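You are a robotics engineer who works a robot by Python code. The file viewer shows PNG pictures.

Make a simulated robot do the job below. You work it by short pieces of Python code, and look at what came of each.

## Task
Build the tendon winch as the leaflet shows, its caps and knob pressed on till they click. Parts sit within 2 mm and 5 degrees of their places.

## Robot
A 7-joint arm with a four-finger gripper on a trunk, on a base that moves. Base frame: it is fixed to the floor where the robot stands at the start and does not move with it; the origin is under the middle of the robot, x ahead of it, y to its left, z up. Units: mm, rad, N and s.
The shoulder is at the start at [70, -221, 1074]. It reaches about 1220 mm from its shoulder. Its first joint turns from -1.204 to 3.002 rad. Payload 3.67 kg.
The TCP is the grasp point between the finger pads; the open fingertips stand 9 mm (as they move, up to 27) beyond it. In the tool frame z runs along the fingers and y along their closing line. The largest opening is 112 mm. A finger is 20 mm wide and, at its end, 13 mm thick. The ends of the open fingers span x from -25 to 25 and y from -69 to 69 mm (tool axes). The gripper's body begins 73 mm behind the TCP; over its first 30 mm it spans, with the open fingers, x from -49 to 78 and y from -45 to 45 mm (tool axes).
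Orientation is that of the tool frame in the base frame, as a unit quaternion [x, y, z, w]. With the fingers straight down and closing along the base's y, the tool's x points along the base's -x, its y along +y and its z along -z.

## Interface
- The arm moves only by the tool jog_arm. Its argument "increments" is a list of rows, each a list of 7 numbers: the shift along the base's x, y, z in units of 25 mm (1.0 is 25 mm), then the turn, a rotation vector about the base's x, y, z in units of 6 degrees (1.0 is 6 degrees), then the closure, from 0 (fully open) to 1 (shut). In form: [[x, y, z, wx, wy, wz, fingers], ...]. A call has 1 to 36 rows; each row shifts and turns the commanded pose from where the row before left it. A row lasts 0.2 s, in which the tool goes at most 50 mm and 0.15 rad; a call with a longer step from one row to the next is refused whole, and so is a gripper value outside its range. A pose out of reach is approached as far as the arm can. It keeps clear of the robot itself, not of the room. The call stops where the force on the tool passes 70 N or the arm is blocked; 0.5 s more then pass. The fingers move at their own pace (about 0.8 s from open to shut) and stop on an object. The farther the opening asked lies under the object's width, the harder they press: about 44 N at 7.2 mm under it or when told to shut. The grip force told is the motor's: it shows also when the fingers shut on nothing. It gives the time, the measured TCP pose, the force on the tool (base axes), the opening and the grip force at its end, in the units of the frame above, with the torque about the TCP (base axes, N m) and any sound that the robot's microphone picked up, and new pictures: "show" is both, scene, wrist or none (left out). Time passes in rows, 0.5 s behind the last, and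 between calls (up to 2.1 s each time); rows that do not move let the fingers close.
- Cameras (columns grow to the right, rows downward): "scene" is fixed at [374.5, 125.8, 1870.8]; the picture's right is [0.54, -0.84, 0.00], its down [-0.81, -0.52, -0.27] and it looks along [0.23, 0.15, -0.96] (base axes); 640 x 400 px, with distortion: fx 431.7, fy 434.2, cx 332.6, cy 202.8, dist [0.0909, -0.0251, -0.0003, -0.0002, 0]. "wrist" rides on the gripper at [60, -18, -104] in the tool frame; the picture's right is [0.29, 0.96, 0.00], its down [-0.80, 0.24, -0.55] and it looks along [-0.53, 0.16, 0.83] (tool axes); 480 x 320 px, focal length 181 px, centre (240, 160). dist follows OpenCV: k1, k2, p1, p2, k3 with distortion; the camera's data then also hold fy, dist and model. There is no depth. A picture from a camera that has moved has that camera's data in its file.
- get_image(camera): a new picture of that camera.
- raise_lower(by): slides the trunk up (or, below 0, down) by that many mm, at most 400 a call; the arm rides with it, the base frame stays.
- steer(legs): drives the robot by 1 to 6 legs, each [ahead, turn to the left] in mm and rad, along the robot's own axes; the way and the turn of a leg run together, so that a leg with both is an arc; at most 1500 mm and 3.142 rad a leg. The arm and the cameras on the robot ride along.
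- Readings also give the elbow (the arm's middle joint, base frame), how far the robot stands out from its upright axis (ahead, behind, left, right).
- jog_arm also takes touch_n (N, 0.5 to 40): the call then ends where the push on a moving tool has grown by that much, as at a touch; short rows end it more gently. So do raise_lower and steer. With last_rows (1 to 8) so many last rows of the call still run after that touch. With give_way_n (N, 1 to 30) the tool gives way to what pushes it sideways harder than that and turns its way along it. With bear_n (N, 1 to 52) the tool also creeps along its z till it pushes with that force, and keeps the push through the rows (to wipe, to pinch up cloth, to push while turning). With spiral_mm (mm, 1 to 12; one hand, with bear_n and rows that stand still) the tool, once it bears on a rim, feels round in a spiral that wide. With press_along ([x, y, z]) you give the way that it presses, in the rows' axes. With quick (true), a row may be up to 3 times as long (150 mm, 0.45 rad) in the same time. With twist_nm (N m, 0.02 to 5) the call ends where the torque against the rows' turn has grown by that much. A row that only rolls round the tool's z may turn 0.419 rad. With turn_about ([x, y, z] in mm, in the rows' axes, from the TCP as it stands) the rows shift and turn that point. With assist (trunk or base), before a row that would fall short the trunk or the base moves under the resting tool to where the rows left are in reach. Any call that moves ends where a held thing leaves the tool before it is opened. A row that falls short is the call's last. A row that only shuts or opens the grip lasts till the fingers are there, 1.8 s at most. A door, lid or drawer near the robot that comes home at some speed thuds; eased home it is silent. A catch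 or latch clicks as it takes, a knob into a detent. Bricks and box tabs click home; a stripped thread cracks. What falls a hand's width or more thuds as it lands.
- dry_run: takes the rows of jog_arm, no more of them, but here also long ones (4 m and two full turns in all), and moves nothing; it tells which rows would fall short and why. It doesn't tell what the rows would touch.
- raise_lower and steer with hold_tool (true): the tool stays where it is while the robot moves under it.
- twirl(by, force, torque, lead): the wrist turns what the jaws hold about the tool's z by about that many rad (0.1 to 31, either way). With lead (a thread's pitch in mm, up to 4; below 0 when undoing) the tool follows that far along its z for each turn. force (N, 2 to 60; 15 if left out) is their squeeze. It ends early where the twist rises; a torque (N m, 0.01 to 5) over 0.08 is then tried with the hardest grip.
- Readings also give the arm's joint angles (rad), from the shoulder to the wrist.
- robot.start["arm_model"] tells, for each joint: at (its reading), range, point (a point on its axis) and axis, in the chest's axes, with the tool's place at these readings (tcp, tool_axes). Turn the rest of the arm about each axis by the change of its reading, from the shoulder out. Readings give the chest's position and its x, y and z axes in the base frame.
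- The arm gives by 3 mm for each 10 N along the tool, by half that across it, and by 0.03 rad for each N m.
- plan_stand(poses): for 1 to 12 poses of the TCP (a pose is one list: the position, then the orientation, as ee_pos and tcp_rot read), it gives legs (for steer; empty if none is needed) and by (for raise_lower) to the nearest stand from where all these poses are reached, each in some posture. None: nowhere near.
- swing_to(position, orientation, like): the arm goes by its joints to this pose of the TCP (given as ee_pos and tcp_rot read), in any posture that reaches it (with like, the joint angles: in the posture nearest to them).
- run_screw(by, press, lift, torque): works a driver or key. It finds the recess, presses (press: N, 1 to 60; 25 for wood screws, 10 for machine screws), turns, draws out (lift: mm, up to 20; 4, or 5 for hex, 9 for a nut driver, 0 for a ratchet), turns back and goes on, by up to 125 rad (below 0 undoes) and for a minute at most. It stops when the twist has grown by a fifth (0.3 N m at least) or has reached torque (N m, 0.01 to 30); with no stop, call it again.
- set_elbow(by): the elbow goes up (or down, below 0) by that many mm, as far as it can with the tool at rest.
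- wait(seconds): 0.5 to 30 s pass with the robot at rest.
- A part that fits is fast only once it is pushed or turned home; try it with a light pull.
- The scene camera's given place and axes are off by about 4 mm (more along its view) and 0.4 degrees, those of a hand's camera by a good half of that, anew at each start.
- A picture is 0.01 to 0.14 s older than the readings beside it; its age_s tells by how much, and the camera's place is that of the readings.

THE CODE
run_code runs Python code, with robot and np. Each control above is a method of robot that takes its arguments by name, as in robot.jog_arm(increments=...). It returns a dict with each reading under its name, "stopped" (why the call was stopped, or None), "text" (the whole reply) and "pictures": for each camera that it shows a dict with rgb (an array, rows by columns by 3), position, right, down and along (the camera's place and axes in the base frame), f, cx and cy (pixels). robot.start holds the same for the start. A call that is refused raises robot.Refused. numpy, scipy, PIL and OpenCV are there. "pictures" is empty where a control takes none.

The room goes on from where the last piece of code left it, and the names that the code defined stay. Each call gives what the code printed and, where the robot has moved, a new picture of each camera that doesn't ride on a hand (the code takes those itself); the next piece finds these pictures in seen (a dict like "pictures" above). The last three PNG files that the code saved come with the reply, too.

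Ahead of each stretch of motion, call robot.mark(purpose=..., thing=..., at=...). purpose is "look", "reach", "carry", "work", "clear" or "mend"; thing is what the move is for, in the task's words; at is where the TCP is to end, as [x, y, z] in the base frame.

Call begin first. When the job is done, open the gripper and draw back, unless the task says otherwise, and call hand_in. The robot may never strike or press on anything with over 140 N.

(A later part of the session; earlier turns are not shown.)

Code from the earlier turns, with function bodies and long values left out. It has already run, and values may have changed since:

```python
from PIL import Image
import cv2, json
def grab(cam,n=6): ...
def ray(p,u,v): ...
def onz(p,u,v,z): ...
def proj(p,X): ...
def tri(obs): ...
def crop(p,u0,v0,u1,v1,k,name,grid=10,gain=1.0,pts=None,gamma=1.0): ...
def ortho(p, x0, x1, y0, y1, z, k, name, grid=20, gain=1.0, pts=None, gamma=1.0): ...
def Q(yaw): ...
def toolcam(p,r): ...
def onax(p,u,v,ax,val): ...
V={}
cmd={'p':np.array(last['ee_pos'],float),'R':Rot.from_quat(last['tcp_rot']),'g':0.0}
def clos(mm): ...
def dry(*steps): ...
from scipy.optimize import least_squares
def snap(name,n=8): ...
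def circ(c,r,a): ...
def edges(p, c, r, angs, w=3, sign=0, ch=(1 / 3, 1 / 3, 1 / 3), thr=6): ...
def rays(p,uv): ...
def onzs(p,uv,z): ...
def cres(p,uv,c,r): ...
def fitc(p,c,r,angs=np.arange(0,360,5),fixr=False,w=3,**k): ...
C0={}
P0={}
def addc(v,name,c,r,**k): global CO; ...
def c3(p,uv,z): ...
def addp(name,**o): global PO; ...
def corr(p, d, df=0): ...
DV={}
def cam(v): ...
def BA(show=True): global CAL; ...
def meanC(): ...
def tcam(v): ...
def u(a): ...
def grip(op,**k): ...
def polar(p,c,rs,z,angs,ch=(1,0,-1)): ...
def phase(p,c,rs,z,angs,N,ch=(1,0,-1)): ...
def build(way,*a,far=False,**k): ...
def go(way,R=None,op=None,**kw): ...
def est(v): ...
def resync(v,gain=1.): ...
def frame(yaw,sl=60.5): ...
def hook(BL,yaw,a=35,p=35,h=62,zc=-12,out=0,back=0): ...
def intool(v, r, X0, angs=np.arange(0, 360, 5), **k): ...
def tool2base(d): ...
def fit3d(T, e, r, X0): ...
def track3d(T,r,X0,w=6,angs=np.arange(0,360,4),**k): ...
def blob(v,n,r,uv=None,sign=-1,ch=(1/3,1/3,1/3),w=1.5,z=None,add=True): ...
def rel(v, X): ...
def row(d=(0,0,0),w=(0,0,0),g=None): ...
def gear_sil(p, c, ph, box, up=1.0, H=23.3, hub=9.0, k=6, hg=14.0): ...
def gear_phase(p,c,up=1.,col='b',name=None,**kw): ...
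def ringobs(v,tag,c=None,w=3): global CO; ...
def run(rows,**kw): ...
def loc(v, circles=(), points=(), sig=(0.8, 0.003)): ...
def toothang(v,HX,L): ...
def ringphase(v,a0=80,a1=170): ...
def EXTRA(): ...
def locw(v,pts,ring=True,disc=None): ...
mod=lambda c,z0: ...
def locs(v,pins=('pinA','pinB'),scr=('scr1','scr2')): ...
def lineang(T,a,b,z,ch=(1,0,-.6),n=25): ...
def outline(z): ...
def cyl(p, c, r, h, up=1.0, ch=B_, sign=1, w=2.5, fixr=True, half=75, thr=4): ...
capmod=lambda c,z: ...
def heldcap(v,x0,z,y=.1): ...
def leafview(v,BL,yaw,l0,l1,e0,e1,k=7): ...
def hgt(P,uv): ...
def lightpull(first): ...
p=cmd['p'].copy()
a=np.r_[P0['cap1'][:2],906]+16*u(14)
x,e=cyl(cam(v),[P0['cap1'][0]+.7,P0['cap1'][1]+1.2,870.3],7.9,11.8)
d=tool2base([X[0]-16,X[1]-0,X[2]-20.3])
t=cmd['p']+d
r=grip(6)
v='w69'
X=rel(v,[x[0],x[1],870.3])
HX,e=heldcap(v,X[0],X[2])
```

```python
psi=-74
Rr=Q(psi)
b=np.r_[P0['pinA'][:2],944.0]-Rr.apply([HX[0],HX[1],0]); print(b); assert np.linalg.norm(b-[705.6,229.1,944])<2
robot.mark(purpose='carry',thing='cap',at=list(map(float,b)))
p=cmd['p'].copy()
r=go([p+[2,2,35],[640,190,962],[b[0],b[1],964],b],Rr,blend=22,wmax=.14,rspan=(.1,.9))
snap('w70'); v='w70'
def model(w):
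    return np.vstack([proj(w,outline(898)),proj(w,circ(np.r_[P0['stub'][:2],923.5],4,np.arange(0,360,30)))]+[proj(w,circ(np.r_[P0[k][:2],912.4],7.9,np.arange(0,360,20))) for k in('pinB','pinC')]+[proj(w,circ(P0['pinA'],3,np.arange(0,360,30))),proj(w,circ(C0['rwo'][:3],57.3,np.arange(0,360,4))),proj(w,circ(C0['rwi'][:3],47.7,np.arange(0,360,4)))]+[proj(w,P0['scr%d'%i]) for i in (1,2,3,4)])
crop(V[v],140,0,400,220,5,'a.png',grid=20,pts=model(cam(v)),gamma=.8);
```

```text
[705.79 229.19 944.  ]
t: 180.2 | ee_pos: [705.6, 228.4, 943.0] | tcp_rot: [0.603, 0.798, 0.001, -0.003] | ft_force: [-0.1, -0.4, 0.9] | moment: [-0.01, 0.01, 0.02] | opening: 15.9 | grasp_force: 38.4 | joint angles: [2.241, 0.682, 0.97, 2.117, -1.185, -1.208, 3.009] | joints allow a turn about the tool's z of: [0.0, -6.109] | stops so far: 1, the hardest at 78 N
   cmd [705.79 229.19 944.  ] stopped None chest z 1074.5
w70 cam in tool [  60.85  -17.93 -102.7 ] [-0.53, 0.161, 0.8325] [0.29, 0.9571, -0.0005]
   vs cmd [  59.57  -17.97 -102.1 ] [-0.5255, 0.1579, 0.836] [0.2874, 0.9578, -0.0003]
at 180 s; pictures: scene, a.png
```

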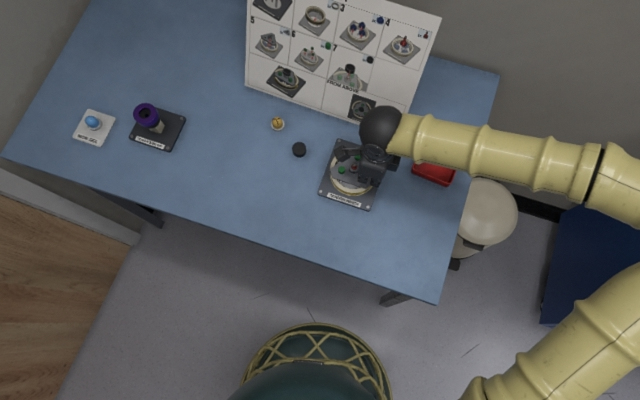

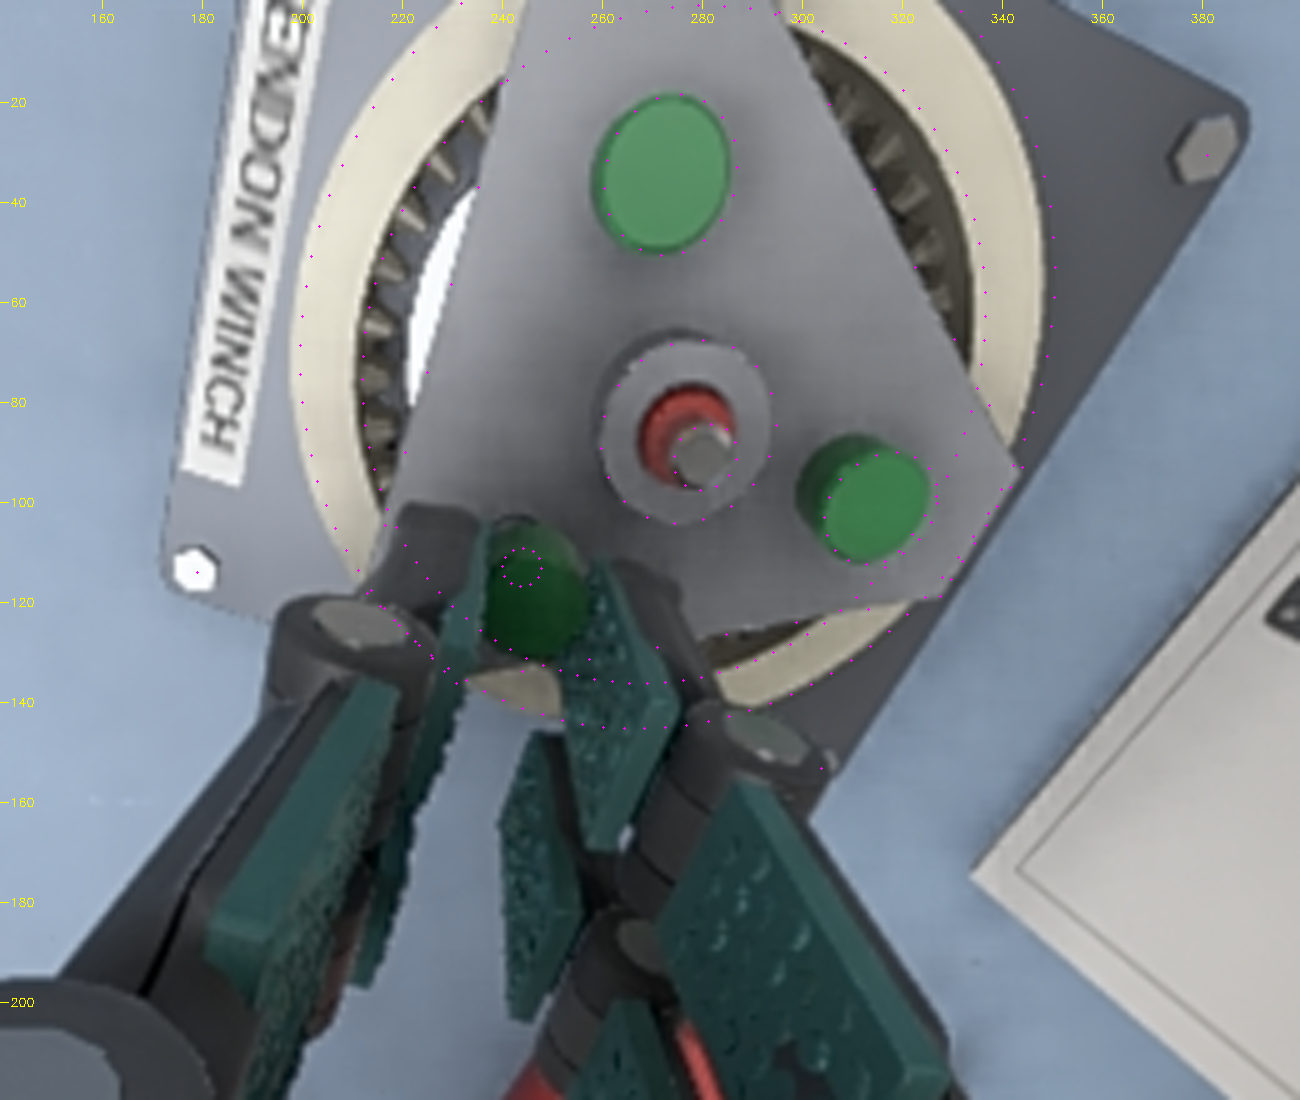

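```python
v='w70'; DV.pop(v,None)
q1,e1=blob(v,'scr1',4,uv=(178.3,113.3),sign=-1,add=False,w=2)
q3,e3=blob(v,'scr3',4,uv=(380,29.5),sign=-1,add=False,w=2)
P=[(P0['scr1'],q1),(P0['scr3'],q3)]
loc(v,[],P)
G_=(-.5,1,-.5)
cB,rB,eB=fitc(cam(v),np.r_[P0['pinB'][:2],912.0],7.9,sign=-1,ch=G_,w=2)
xC,eC=cyl(cam(v),np.r_[P0['pinC'][:2],912.2],7.9,11.8,ch=G_,sign=-1)
P2=P+[(np.r_[P0['pinB'][:2],912.0],proj(cam(v),cB)[0]),(np.r_[P0['pinC'][:2],912.2],proj(cam(v),[xC[0],xC[1],912.2])[0])]
print(rel(v,P0['pinA']))
loc(v,[],P2)
print(rel(v,P0['pinA']), rel(v,[701.2,245.1,907]))
HX2,eh=heldcap(v,HX[0],HX[2])
co,ro,eo=fitc(cam(v),C0['rwo'][:3],57.3,angs=np.arange(0,360,3),sign=-1,ch=(1,0,0),w=3)
ci,ri,ei=fitc(cam(v),C0['rwi'][:3],47.7,angs=np.arange(0,360,3),sign=1,ch=(1,0,0),w=3)
crop(V[v],160,0,400,160,6,'a.png',grid=20,pts=model(cam(v)),gamma=.8);
crop(V[v],215,85,275,140,14,'b.png',grid=10,gamma=.7,pts=np.vstack([eh,proj(cam(v),circ(np.r_[P0['pinA'][:2],898],4.6,np.arange(0,360,20)))]));
```

```text
fit [655.02 198.6  868.58] 4.06 n 24 med 0.19
fit [763.02 348.83 867.9 ] 4.15 n 24 med 0.12
loc w70 [ 0.28  0.06  0.55 -0.06 -0.03  0.21] 0.7
fit [688.49 294.98 912.  ] 7.92 n 72 med 0.1
cyl [737.95 280.51  10.22   7.9 ] 26 14 0.11
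[17.05 -1.09 34.81]
loc w70 [ 1.29 -0.3   0.05 -0.27 -0.39  0.11] 5.1
[16.64 -1.46 35.12] [16.58 -1.31 35.94]
held cap [16.88  0.1 ] 17 17 -0.09 -0.11
fit [709.25 273.46 891.19] 57.19 n 65 med 0.1
fit [709.17 273.58 891.15] 47.55 n 75 med 0.11
at 180 s; pictures: a.png, b.png
```

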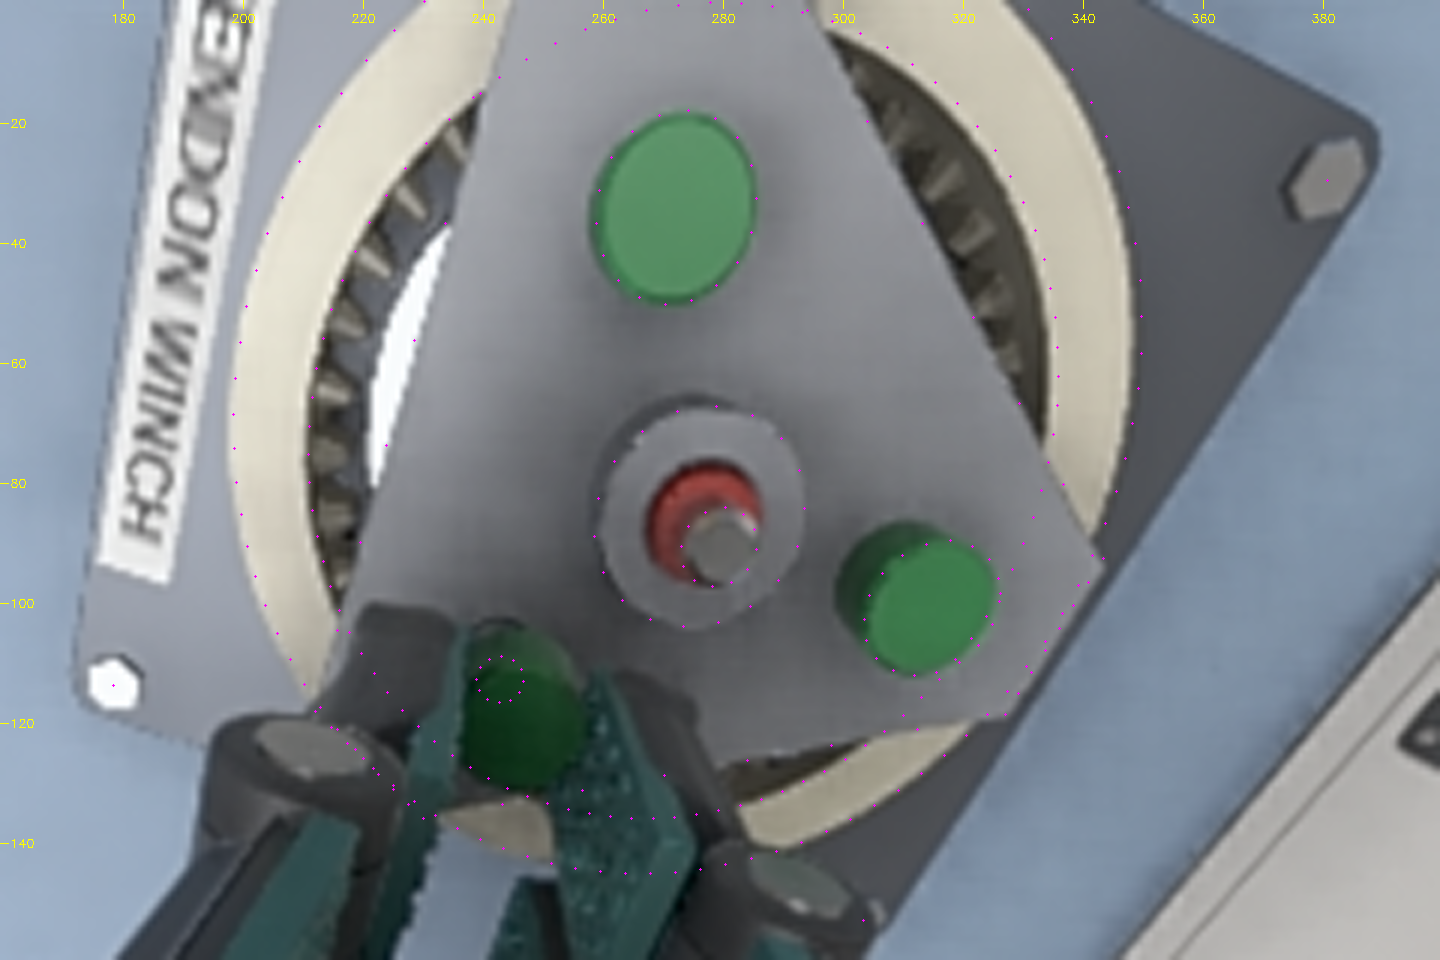

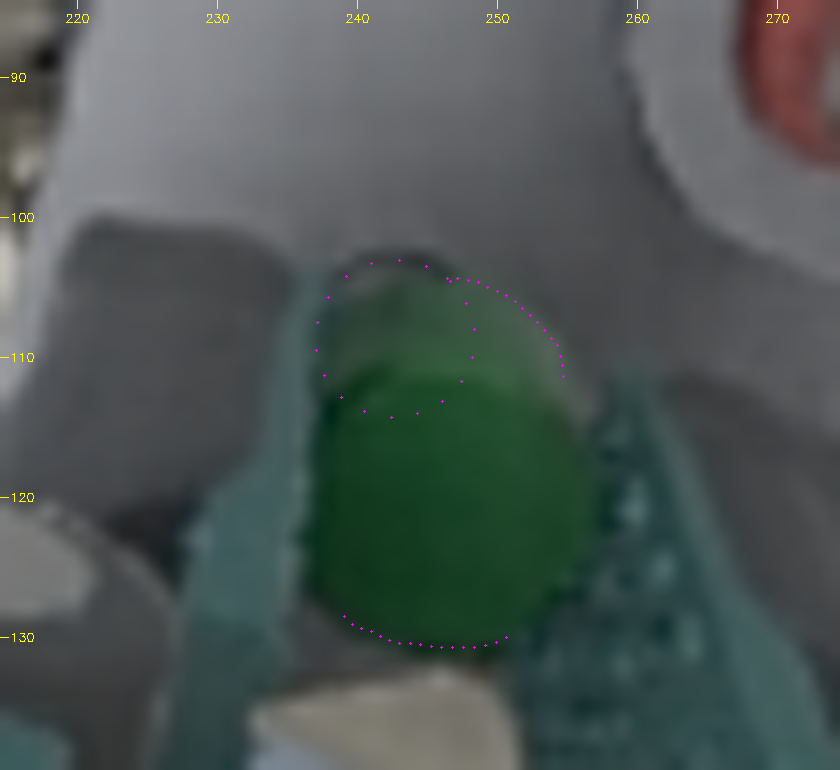

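```python
d=tool2base([0.05,-1.2,0]); d[2]=0; print(d); assert np.linalg.norm(d)<2
t=cmd['p']+d; t[2]=927.0
robot.mark(purpose='work',thing='cap',at=list(map(float,t)))
r=go([cmd['p']+d+[0,0,-.8],t],vmax=2,touch_n=11,blend=.5)
snap('w71'); v='w71'; crop(V[v],160,0,400,160,6,'a.png',grid=20,gamma=.8);
```

```text
[-1.17 -0.28  0.  ]
t: 183.2 | ee_pos: [706.2, 228.8, 930.4] | tcp_rot: [0.603, 0.798, -0.001, -0.002] | ft_force: [0.9, -2.9, -1.0] | moment: [-0.06, -0.06, 0.0] | opening: 15.9 | grasp_force: 38.0 | joint angles: [2.269, 0.658, 0.916, 2.124, -1.175, -1.159, 3.004] | joints allow a turn about the tool's z of: [1.222, -6.109] | heard: snap | stops so far: 1, the hardest at 78 N | stopped in row 12: the force on the tool changed by as much as was asked; the commanded pose now lies on the row's line, as far along as the tool got
   cmd [704.63 228.91 927.  ] stopped stopped in row 12: the force on the tool changed by as much as was asked; the commanded pose now lies on the row's line, as far along as the tool got chest z 1072.6
   cmd on line [704.63 228.91 930.41]
w71 cam in tool [  58.52  -19.1  -102.51] [-0.5307, 0.1615, 0.8321] [0.2906, 0.9568, -0.0003]
   vs cmd [  57.83  -17.05 -102.69] [-0.5295, 0.1567, 0.8338] [0.288, 0.9576, 0.003]
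at 183 s; pictures: scene, a.png
```

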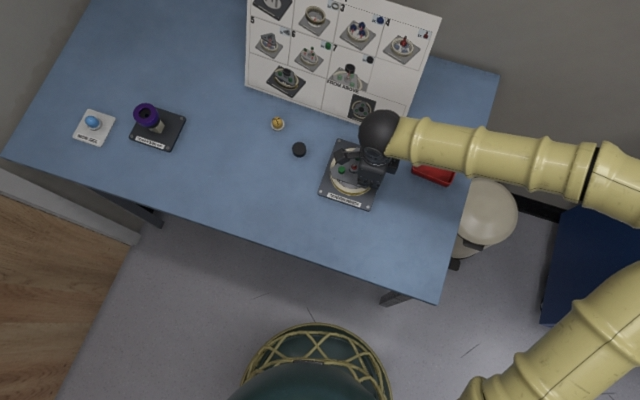

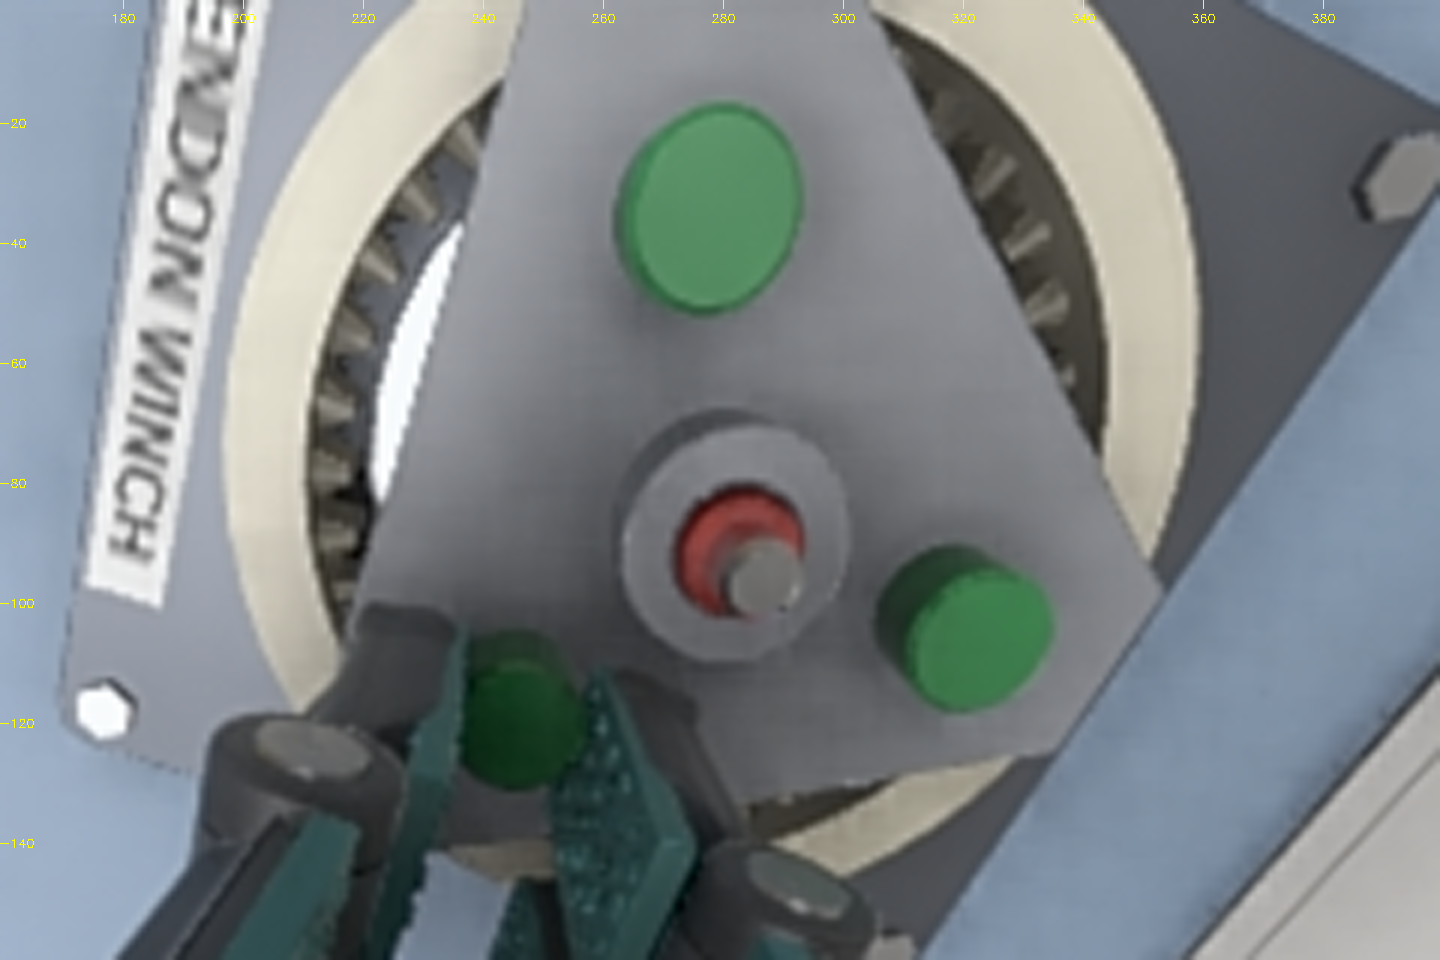

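```python
robot.mark(purpose='work',thing='cap',at=list(map(float,cmd['p']+[0,0,.7])))
r=run([row([0,0,.35])]*2+[row()]*3)
print(r['mean force'], cmd['p'])
v='w71'; DV.pop(v,None)
q1,e1=blob(v,'scr1',4,uv=(176.7,117.8),sign=-1,add=False,w=2)
q3,e3=blob(v,'scr3',4,uv=(393.5,28.5),sign=-1,add=False,w=2)
loc(v,[],[(P0['scr1'],q1),(P0['scr3'],q3)]); print(rel(v,P0['pinA']))
```

```text
t: 184.2 | ee_pos: [706.2, 228.8, 930.4] | tcp_rot: [0.603, 0.798, -0.001, -0.002] | ft_force: [1.2, -2.2, -1.6] | mean force: [0.85, -1.78, -1.26] | moment: [-0.06, -0.02, -0.02] | opening: 15.9 | grasp_force: 38.8 | joint angles: [2.269, 0.658, 0.916, 2.124, -1.175, -1.159, 3.005] | joints allow a turn about the tool's z of: [1.222, -6.109] | stops so far: 1, the hardest at 78 N
   cmd [704.63 228.91 931.11] stopped None chest z 1072.6
[0.85, -1.78, -1.26] [704.63 228.91 931.11]
fit [656.7  197.1  868.58] 4.0 n 24 med 0.19
fit [763.82 346.41 867.9 ] 4.15 n 24 med 0.15
loc w71 [ 0.05 -0.84 -1.31  0.33 -0.    0.24] 2.8
[17.29  0.21 22.86]
at 184 s; pictures: scene
```

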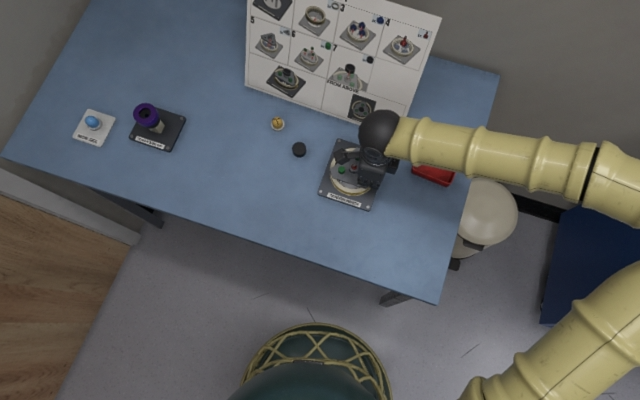

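```python
robot.mark(purpose='work',thing='cap',at=list(map(float,cmd['p']+[0,0,.7])))
r=run([row([0,0,.35])]*2+[row()]*3)
print(r['mean force'], cmd['p'])
```

```text
t: 185.3 | ee_pos: [706.2, 228.9, 930.5] | tcp_rot: [0.602, 0.799, -0.002, -0.001] | ft_force: [-0.2, -2.7, -5.3] | mean force: [0.12, -2.81, -5.19] | moment: [-0.14, -0.01, 0.01] | opening: 15.9 | grasp_force: 38.7 | joint angles: [2.269, 0.656, 0.915, 2.124, -1.175, -1.159, 3.004] | joints allow a turn about the tool's z of: [1.222, -6.109] | stops so far: 1, the hardest at 78 N
   cmd [704.63 228.91 931.81] stopped None chest z 1072.6
[0.12, -2.81, -5.19] [704.63 228.91 931.81]
at 185 s; pictures: scene
```

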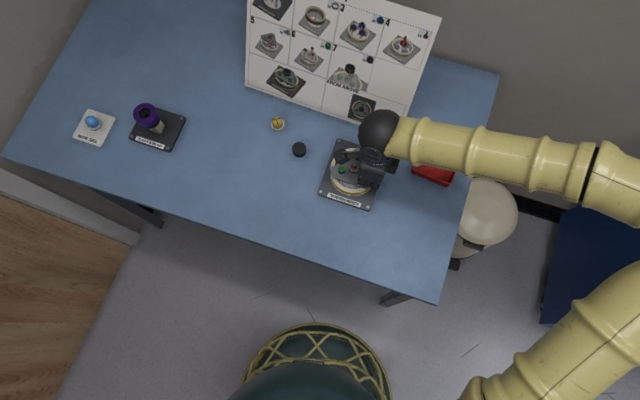

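```python
p=cmd['p'].copy()
robot.mark(purpose='clear',thing='cap',at=list(map(float,p+[0,0,40])))
run([row([0,0,-1.0]),row(g=clos(25))])
a=np.r_[P0['knob'][:2],910.]
print(a); assert np.linalg.norm(a-[690,420,910])<2
robot.mark(purpose='reach',thing='knob',at=list(map(float,a)))
r=go([[p[0]+.5,p[1]-1,980],[a[0],a[1]-15,972],a],Q(10),50,blend=22,gspan=(.4,.8),rspan=(.27,.92),wmax=.145)
snap('w72'); v='w72'
Image.fromarray(cv2.resize(V[v]['rgb'],None,fx=3,fy=3,interpolation=cv2.INTER_CUBIC)).save('b.png')
crop(V[v],170,70,330,190,8,'a.png',grid=10,gamma=.7,pts=proj(cam(v),circ(P0['knob'],17,np.arange(0,360,10))));
```

```text
t: 186.1 | ee_pos: [704.2, 229.8, 933.0] | tcp_rot: [0.602, 0.799, -0.001, -0.002] | ft_force: [0.0, -0.2, 0.5] | moment: [0.0, 0.01, -0.01] | opening: 25.3 | grasp_force: 0.0 | joint angles: [2.271, 0.654, 0.916, 2.122, -1.171, -1.159, 3.002] | joints allow a turn about the tool's z of: [1.222, -6.109] | stops so far: 1, the hardest at 78 N
   cmd [704.63 228.91 930.81] stopped None chest z 1072.7
[690.02 419.83 910.  ]
t: 191.2 | ee_pos: [691.1, 420.2, 911.4] | tcp_rot: [-0.084, 0.996, -0.003, -0.002] | ft_force: [0.0, -0.5, 0.6] | moment: [0.02, -0.02, 0.02] | opening: 49.2 | grasp_force: 0.0 | joint angles: [1.986, 0.363, 1.182, 1.794, -1.225, -1.279, 1.644] | joints allow a turn about the tool's z of: [2.094, -4.712] | stops so far: 1, the hardest at 78 N
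   cmd [690.02 419.83 910.  ] stopped None chest z 1073.1
w72 cam in tool [  59.89  -19.6  -103.02] [-0.5313, 0.1602, 0.8318] [0.2888, 0.9574, 0.0001]
   vs cmd [  58.41  -18.47 -104.8 ] [-0.5286, 0.1522, 0.8351] [0.2828, 0.9592, 0.0042]
Traceback (most recent call last):
  File "code105", line 9, in <module>
    Image.fromarray(cv2.resize(V[v]['rgb'],None,fx=3,fy=3,interpolation=cv2.INTER_CUBIC)).save('b.png')
    ~~~~~~~~~~~~~~~^^^^^^^^^^^^^^^^^^^^^^^^^^^^^^^^^^^^^^^^^^^^^^^^^^^^^^^^^^^^^^^^^^^^^^
TypeError: Cannot handle this data type: (1, 1, 3), <f8
at 191 s; pictures: scene
```

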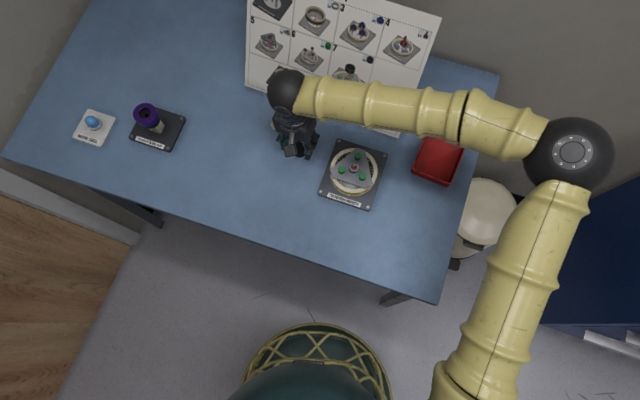

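```python
crop(V[v],0,0,480,320,3,'b.png',grid=40,gamma=.8)
crop(V[v],170,70,330,190,8,'a.png',grid=10,gamma=.7,pts=proj(cam(v),circ(P0['knob'],17,np.arange(0,360,10))));
```

```text
at 191 s; pictures: b.png, a.png
```

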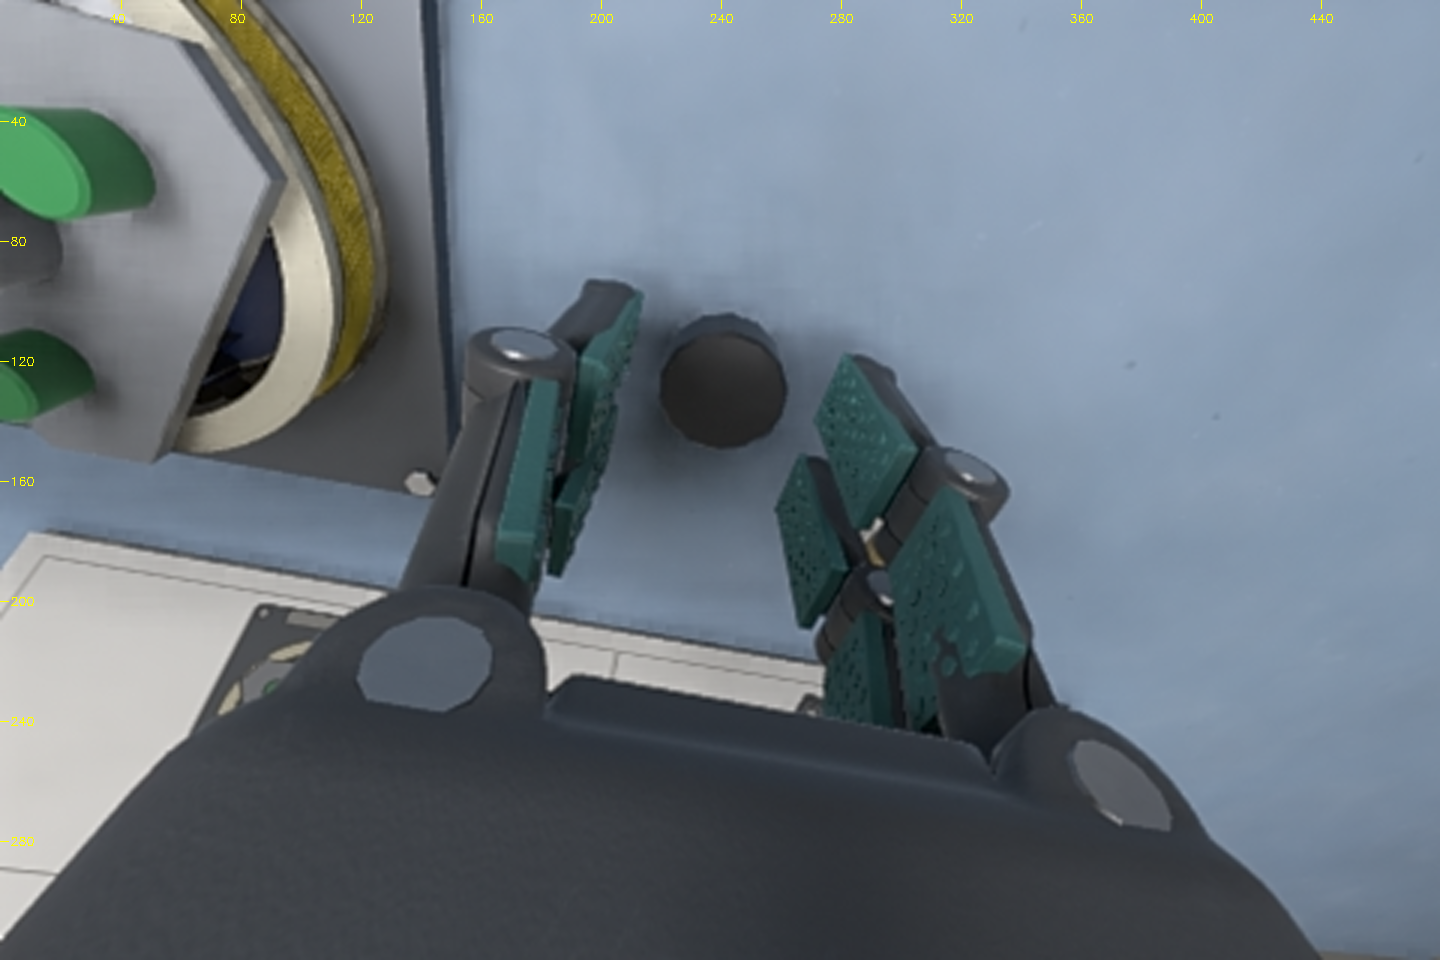

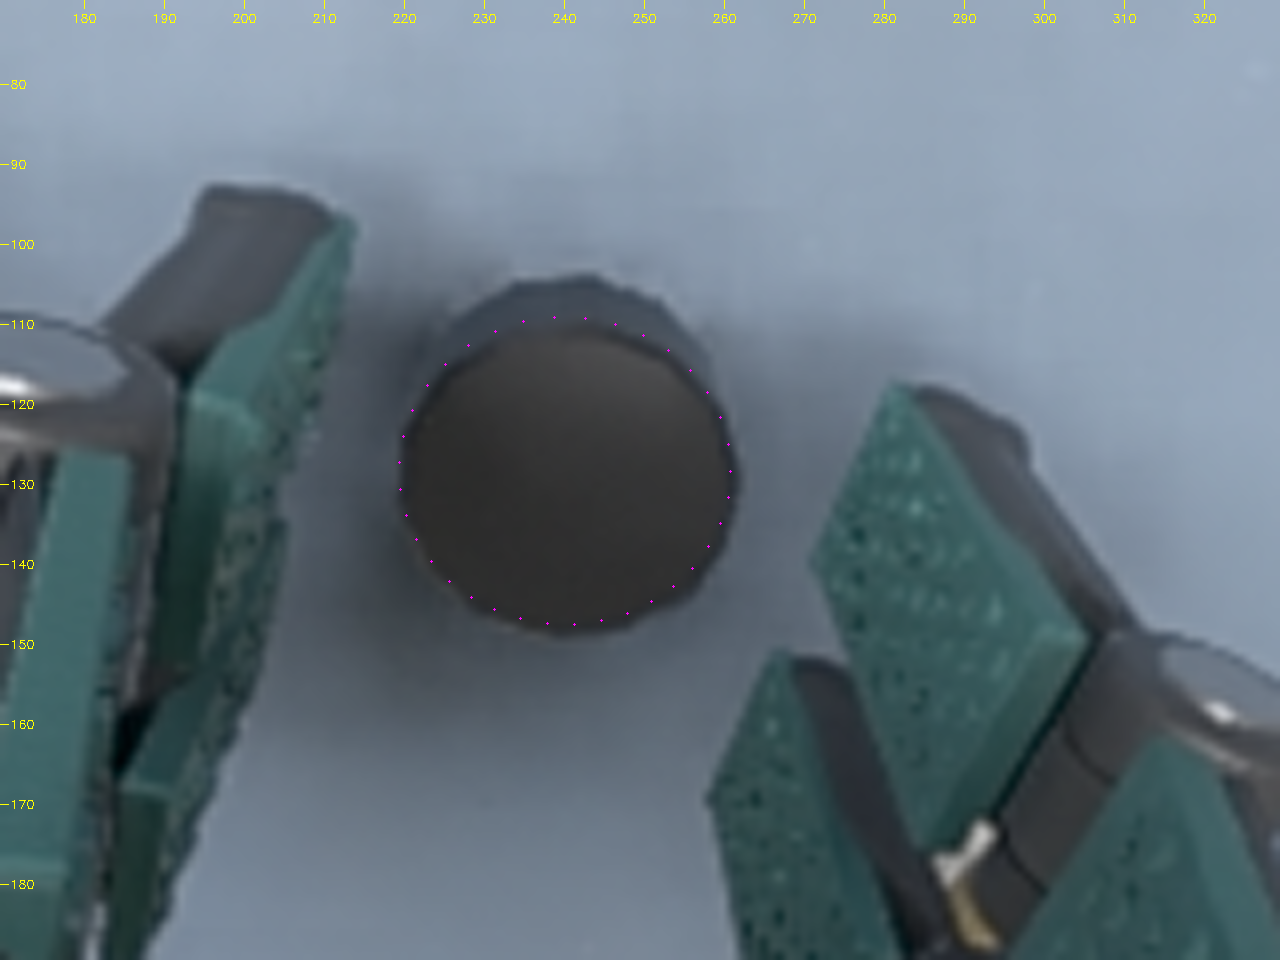

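```python
xk,e=cyl(cam(v),[P0['knob'][0]+.5,P0['knob'][1]+.5,874.3],17.2,16,fixr=False)
X=rel(v,[xk[0],xk[1],874.3]); print(X)
d=tool2base([X[0]-0.5,X[1]-0,X[2]-16]); t=cmd['p']+d; print(d,t)
crop(V[v],200,90,290,170,12,'a.png',grid=10,gamma=.7,pts=e);
```

```text
cyl [691.06 421.2   19.43  16.95] 26 24 0.22
[ 0.44  1.99 37.41]
[ -0.29   1.97 -21.41] [689.73 421.8  888.59]
at 191 s; pictures: a.png
```

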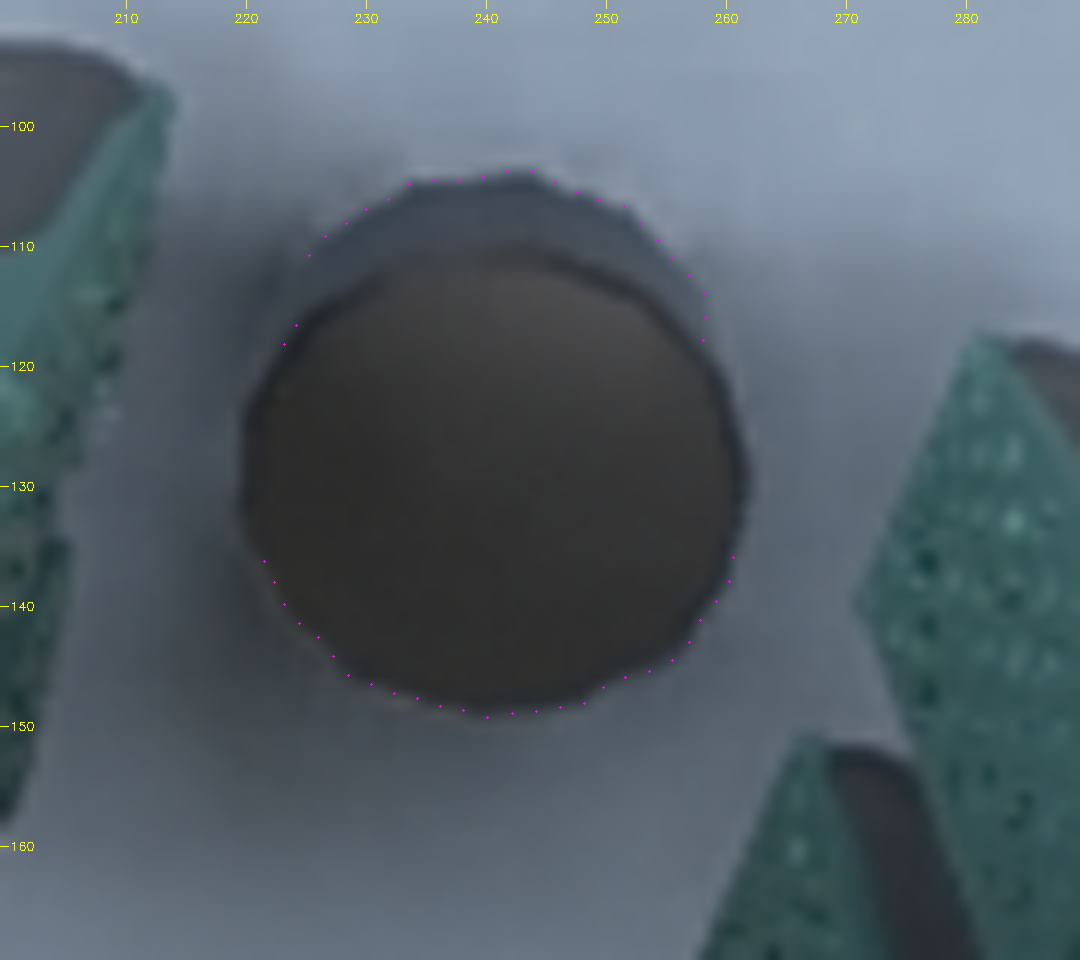

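```python
for vv in ('w66','w67','w72'):
    for zt in (874.3,876.5):
        x_,e_=cyl(cam(vv),[690.3,420.3,zt],17,zt-858.5,fixr=False,half=60); print(vv,zt,'bottom',zt-x_[2])
crop(V['w67'],350,100,430,165,12,'a.png',grid=10,gamma=.6,pts=cyl(cam('w67'),[690.3,420.3,874.3],17,16,fixr=False,half=60)[1]);
```

```text
cyl [690.35 418.91  14.8   17.54] 21 21 0.1
w66 874.3 bottom 859.504365622686
cyl [690.49 416.75  14.59  17.32] 21 21 0.09
w66 876.5 bottom 861.9055652828516
cyl [690.41 419.66  15.44  17.38] 21 21 0.09
w67 874.3 bottom 858.8649142966015
cyl [690.56 417.36  15.24  17.14] 21 21 0.09
w67 876.5 bottom 861.2592806446306
cyl [690.61 420.76  15.48  17.42] 21 19 0.19
w72 874.3 bottom 858.8194998064764
cyl [689.75 420.33  15.47  17.11] 21 19 0.2
w72 876.5 bottom 861.0266259504359
cyl [690.4  419.69  15.51  17.36] 21 21 0.09
at 191 s; pictures: a.png
```

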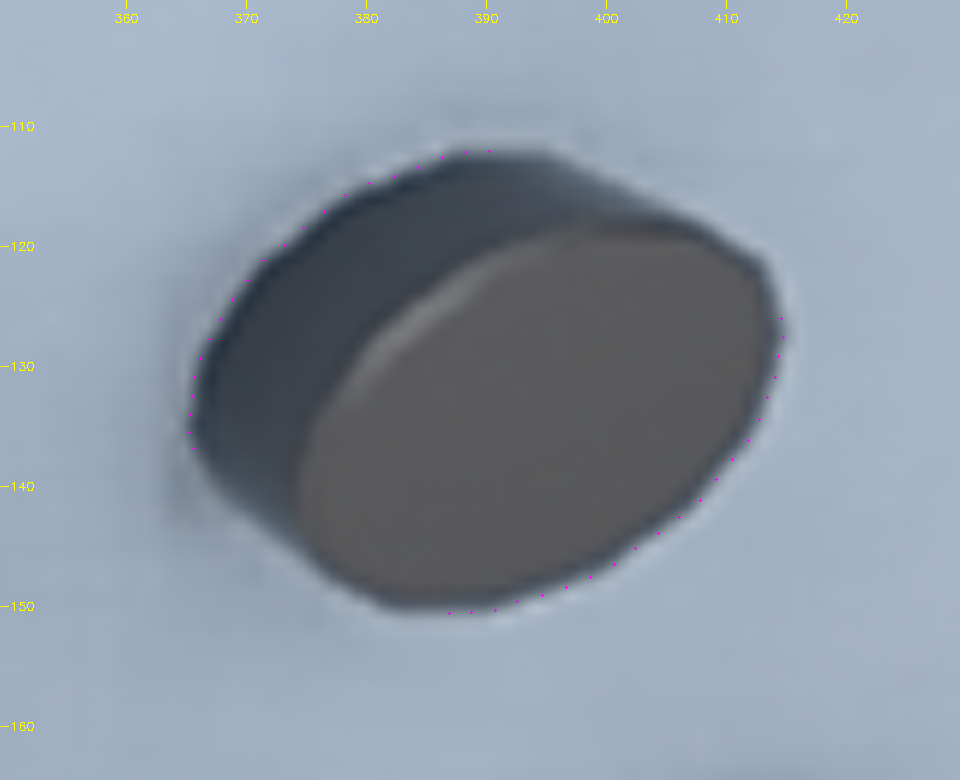

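```python
v='w72'; KW=np.array([690.61,420.76,874.3])
X=rel(v,KW); print(X)
d=tool2base([X[0]-0.3,X[1]*.8,X[2]-16.2]); t=cmd['p']+d; print(d,t); assert np.linalg.norm(t-[689.5,421,888.8])<2
robot.mark(purpose='reach',thing='knob',at=list(map(float,t)))
r=go([cmd['p']+[d[0],d[1],-6],t],op=44,vmax=6,blend=3,touch_n=4)
assert not r['stopped']
r=grip(21)
snap('w73'); v='w73'
X=rel(v,KW); print(X)
crop(V[v],170,70,330,190,8,'a.png',grid=10,gamma=.6,pts=np.vstack([proj(tcam(v),circ([0,0,X[2]],17.4,np.arange(0,360,10))),proj(tcam(v),circ([0,0,X[2]+15.6],17.4,np.arange(-60,61,10)))]));
```

```text
[ 0.96  1.64 37.41]
[ -0.88   1.18 -21.21] [689.14 421.   888.79]
t: 193.0 | ee_pos: [689.4, 423.2, 889.6] | tcp_rot: [-0.084, 0.996, -0.003, -0.003] | ft_force: [0.1, 0.7, 0.7] | moment: [-0.03, -0.02, 0.01] | opening: 43.4 | grasp_force: 0.0 | joint angles: [1.965, 0.356, 1.169, 1.798, -1.248, -1.258, 1.655] | joints allow a turn about the tool's z of: [2.094, -4.712] | stops so far: 1, the hardest at 78 N
   cmd [689.14 421.   888.79] stopped None chest z 1072.4
t: 193.6 | ee_pos: [689.6, 423.1, 889.5] | tcp_rot: [-0.084, 0.996, -0.003, -0.003] | ft_force: [0.5, 0.8, 0.0] | mean force: [0.38, -0.16, -0.23] | moment: [-0.01, 0.0, 0.02] | opening: 34.0 | grasp_force: 43.6 | joint angles: [1.965, 0.356, 1.169, 1.798, -1.246, -1.257, 1.655] | joints allow a turn about the tool's z of: [2.094, -4.712] | stops so far: 1, the hardest at 78 N
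   cmd [689.14 421.   888.79] stopped None chest z 1072.4
w73 cam in tool [  61.15  -20.42 -103.3 ] [-0.5319, 0.1598, 0.8316] [0.2904, 0.9569, 0.0019]
   vs cmd [  59.79  -17.49 -104.51] [-0.5275, 0.1519, 0.8359] [0.2845, 0.9587, 0.0053]
[-1.16 -0.71 15.82]
at 194 s; pictures: scene, a.png
```

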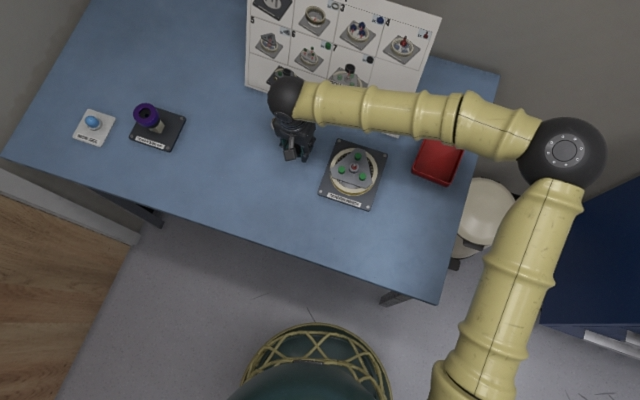

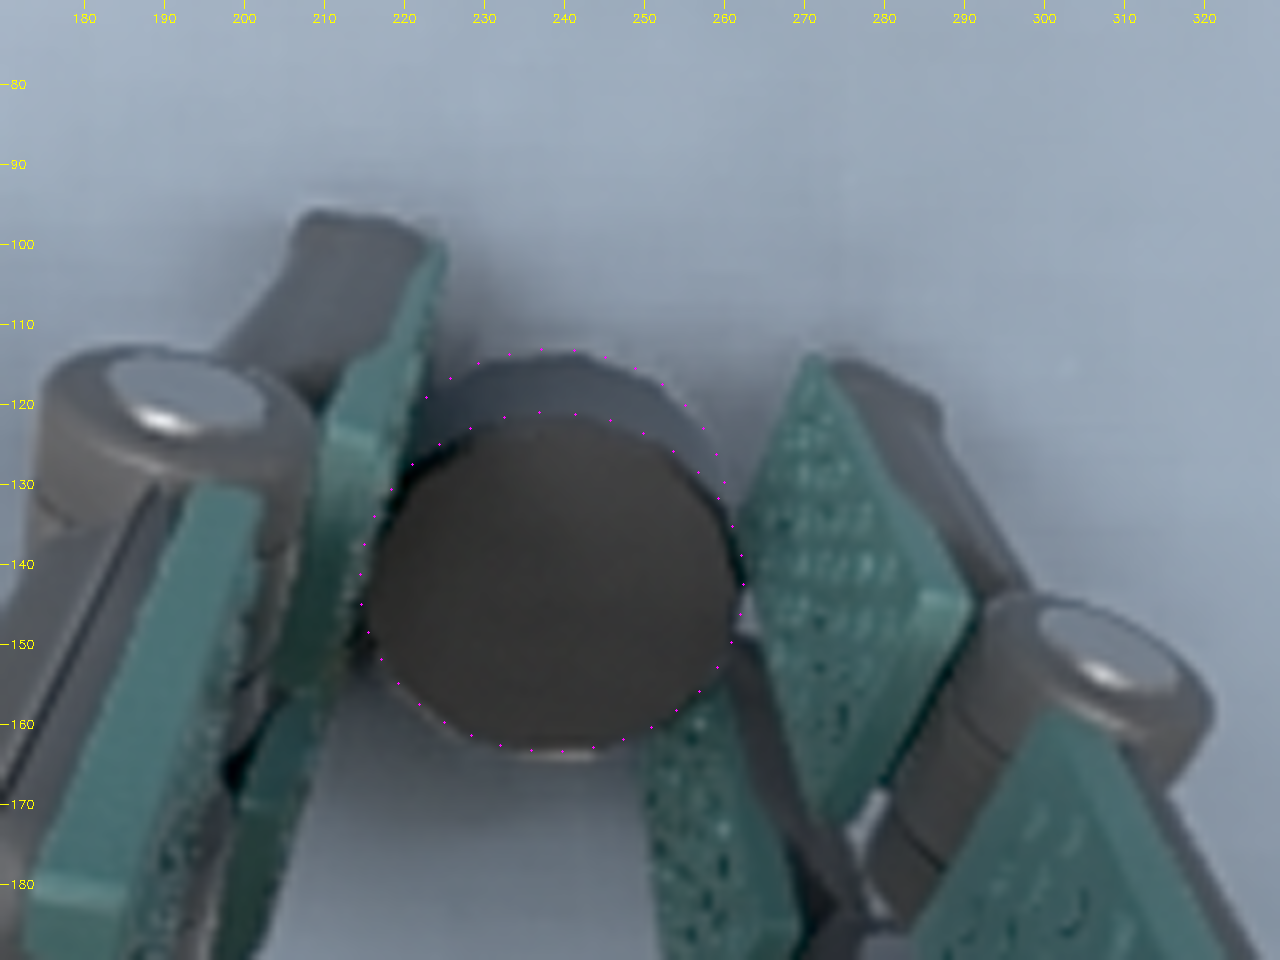

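```python
P0['tip']=np.r_[P0['stub'][:2],923.5]
obs={}
for vv,uv in (('w66',(261.5,74.7)),('w67',(263.3,79.3))):
    obs[vv]=blob(vv,'tip',3.3,uv=uv,sign=-1,add=False,w=1.5)[0]
obs['w70']=np.array([279.4,89.8]); obs['w71']=np.array([286.2,95.6])
for vv in obs: print(vv,obs[vv],onz(cam(vv),*obs[vv],923.5))
s=least_squares(lambda X:np.concatenate([proj(cam(k),X)[0]-obs[k] for k in obs]),P0['tip']); print(s.x,s.fun)
TIP=np.mean([onz(cam(vv),*obs[vv],923.5) for vv in obs],0); print(TIP)
assert np.linalg.norm(TIP-P0['tip'])<1.5
b=np.r_[TIP[:2],960.]+[-.8,-.8,0]
robot.mark(purpose='carry',thing='knob',at=list(map(float,b)))
p=cmd['p'].copy()
r=go([[p[0],p[1]-3,945],[697,365,978],[b[0],b[1],978],b],blend=22)
snap('w74'); v='w74'
crop(V[v],140,20,380,220,5,'a.png',grid=20,pts=model(cam(v)),gamma=.8);
```

```text
fit [709.76 273.96 923.5 ] 3.17 n 24 med 0.09
fit [709.78 274.17 923.5 ] 3.15 n 24 med 0.05
w66 [261.6   75.05] [709.76 273.96 923.5 ]
w67 [263.25  79.55] [709.78 274.17 923.5 ]
w70 [279.4  89.8] [709.14 274.42 923.5 ]
w71 [286.2  95.6] [709.37 273.84 923.5 ]
[709.74 274.14 922.52] [ 0.1  -0.14 -0.2  -0.42  0.16  0.56  0.47 -0.53]
[709.51 274.1  923.5 ]
t: 196.0 | ee_pos: [707.3, 271.6, 962.4] | tcp_rot: [-0.084, 0.996, -0.003, -0.003] | ft_force: [-0.4, 0.2, -0.2] | moment: [0.0, -0.02, 0.02] | opening: 34.0 | grasp_force: 43.6 | joint angles: [2.1, 0.654, 1.171, 2.033, -1.215, -1.347, 1.593] | joints allow a turn about the tool's z of: [2.618, -4.538] | stops so far: 1, the hardest at 78 N
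   cmd [708.71 273.3  960.  ] stopped None chest z 1073.0
w74 cam in tool [  59.7   -18.52 -101.61] [-0.5311, 0.1604, 0.832] [0.2891, 0.9573, 0.0001]
   vs cmd [  60.84  -19.02 -104.5 ] [-0.5267, 0.1526, 0.8363] [0.2832, 0.959, 0.0035]
at 196 s; pictures: scene, a.png
```

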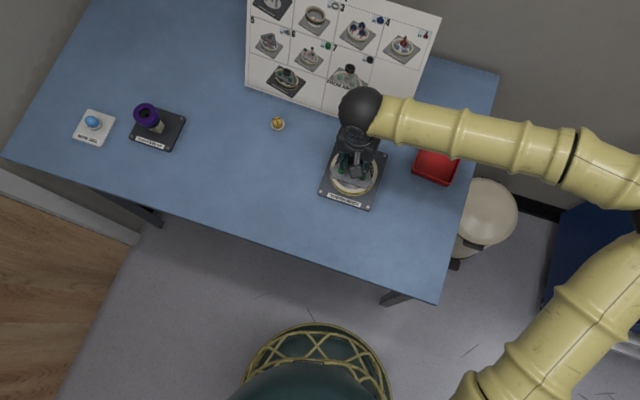

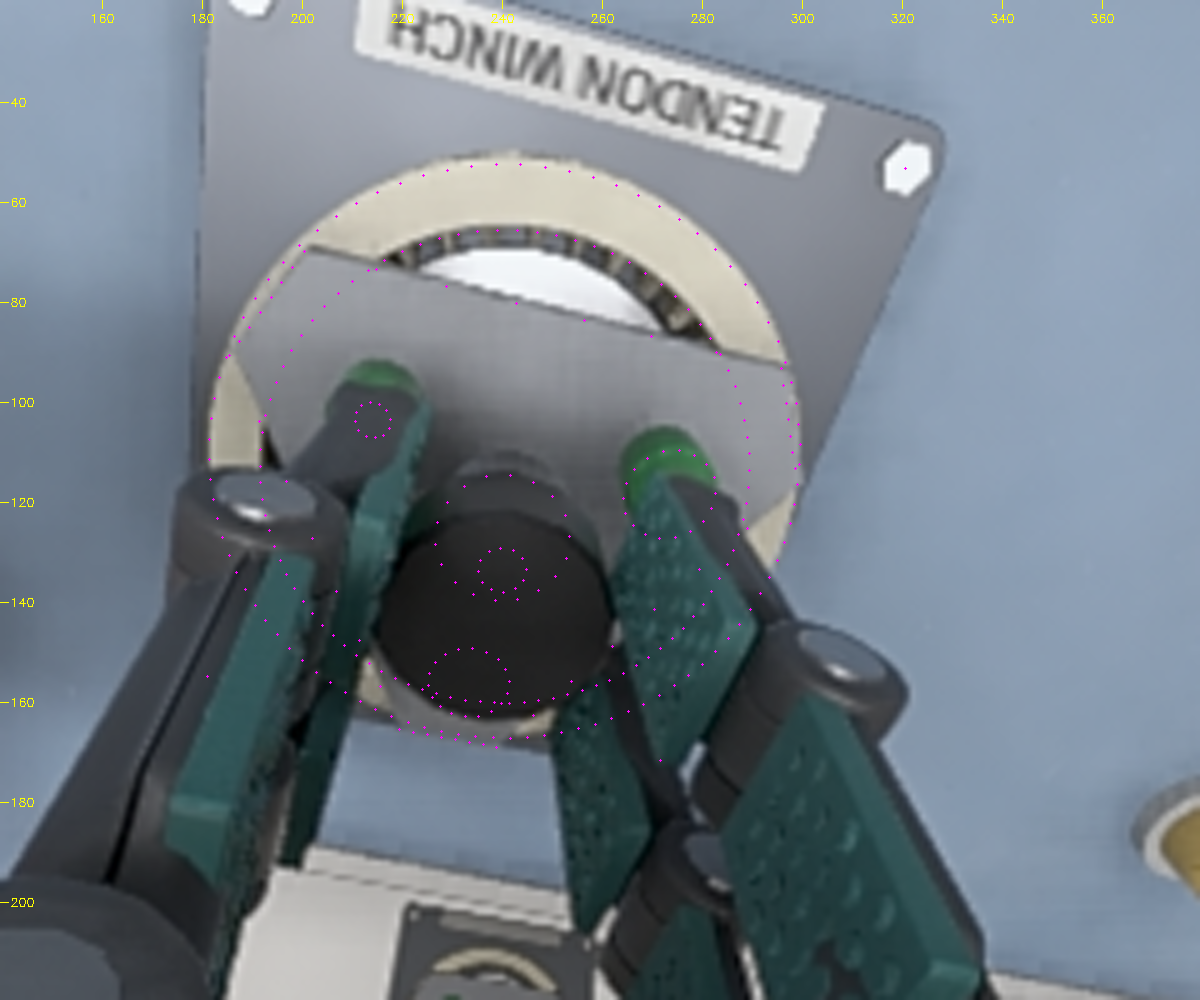

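```python
v='w74'
C,P=locw(v,['scr1','scr2'],ring=False); print(rel(v,TIP))
co,ro,eo=fitc(cam(v),C0['rwo'][:3],57.3,angs=np.r_[np.arange(150,240,3),np.arange(272,290,3),np.arange(100,116,3)],sign=-1,ch=(1,0,0),w=3)
ci,ri,ei=fitc(cam(v),C0['rwi'][:3],47.7,angs=np.r_[np.arange(160,230,3),np.arange(285,292,3)],sign=1,ch=(1,0,0),w=3)
T=tcam(v)
ck,rk,ek=fitc(T,[-.3,0,15.8],17.2,angs=np.r_[np.arange(-50,70,4),np.arange(150,250,4)],sign=1,ch=(1/3,1/3,1/3),w=2,thr=1.5)
T3=tcam('w73')
ck3,rk3,ek3=fitc(T3,[-.3,0,15.8],17.2,angs=np.r_[np.arange(-50,70,4),np.arange(120,250,4)],sign=1,ch=(0,.5,.5),w=2,thr=1.5)
w=cam(v)
pts=np.vstack([model(w),ek,proj(w,circ(np.r_[P0['stub'][:2],898],12,np.arange(140,250,10)))]+[proj(w,circ(np.r_[P0[k][:2],899.5],7.9,np.arange(120,280,20))) for k in('pinA','pinB')])
crop(V[v],170,40,310,175,8,'a.png',grid=10,pts=pts,gamma=.7);
```

```text
fit [655.36 199.17 868.58] 4.05 n 24 med 0.13
fit [626.88 315.95 868.57] 4.08 n 24 med 0.16
loc w74 [-0.21  0.06 -0.07 -0.   -0.06 -0.01] 0.1
[-1.88  2.28 37.86]
fit [708.8  273.63 891.19] 57.12 n 41 med 0.12
fit [708.75 273.52 891.15] 47.4 n 26 med 0.09
fit [-0.25  0.02 15.8 ] 17.44 n 53 med 0.19
fit [-0.14  0.22 15.8 ] 17.35 n 59 med 0.28
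at 196 s; pictures: a.png
```

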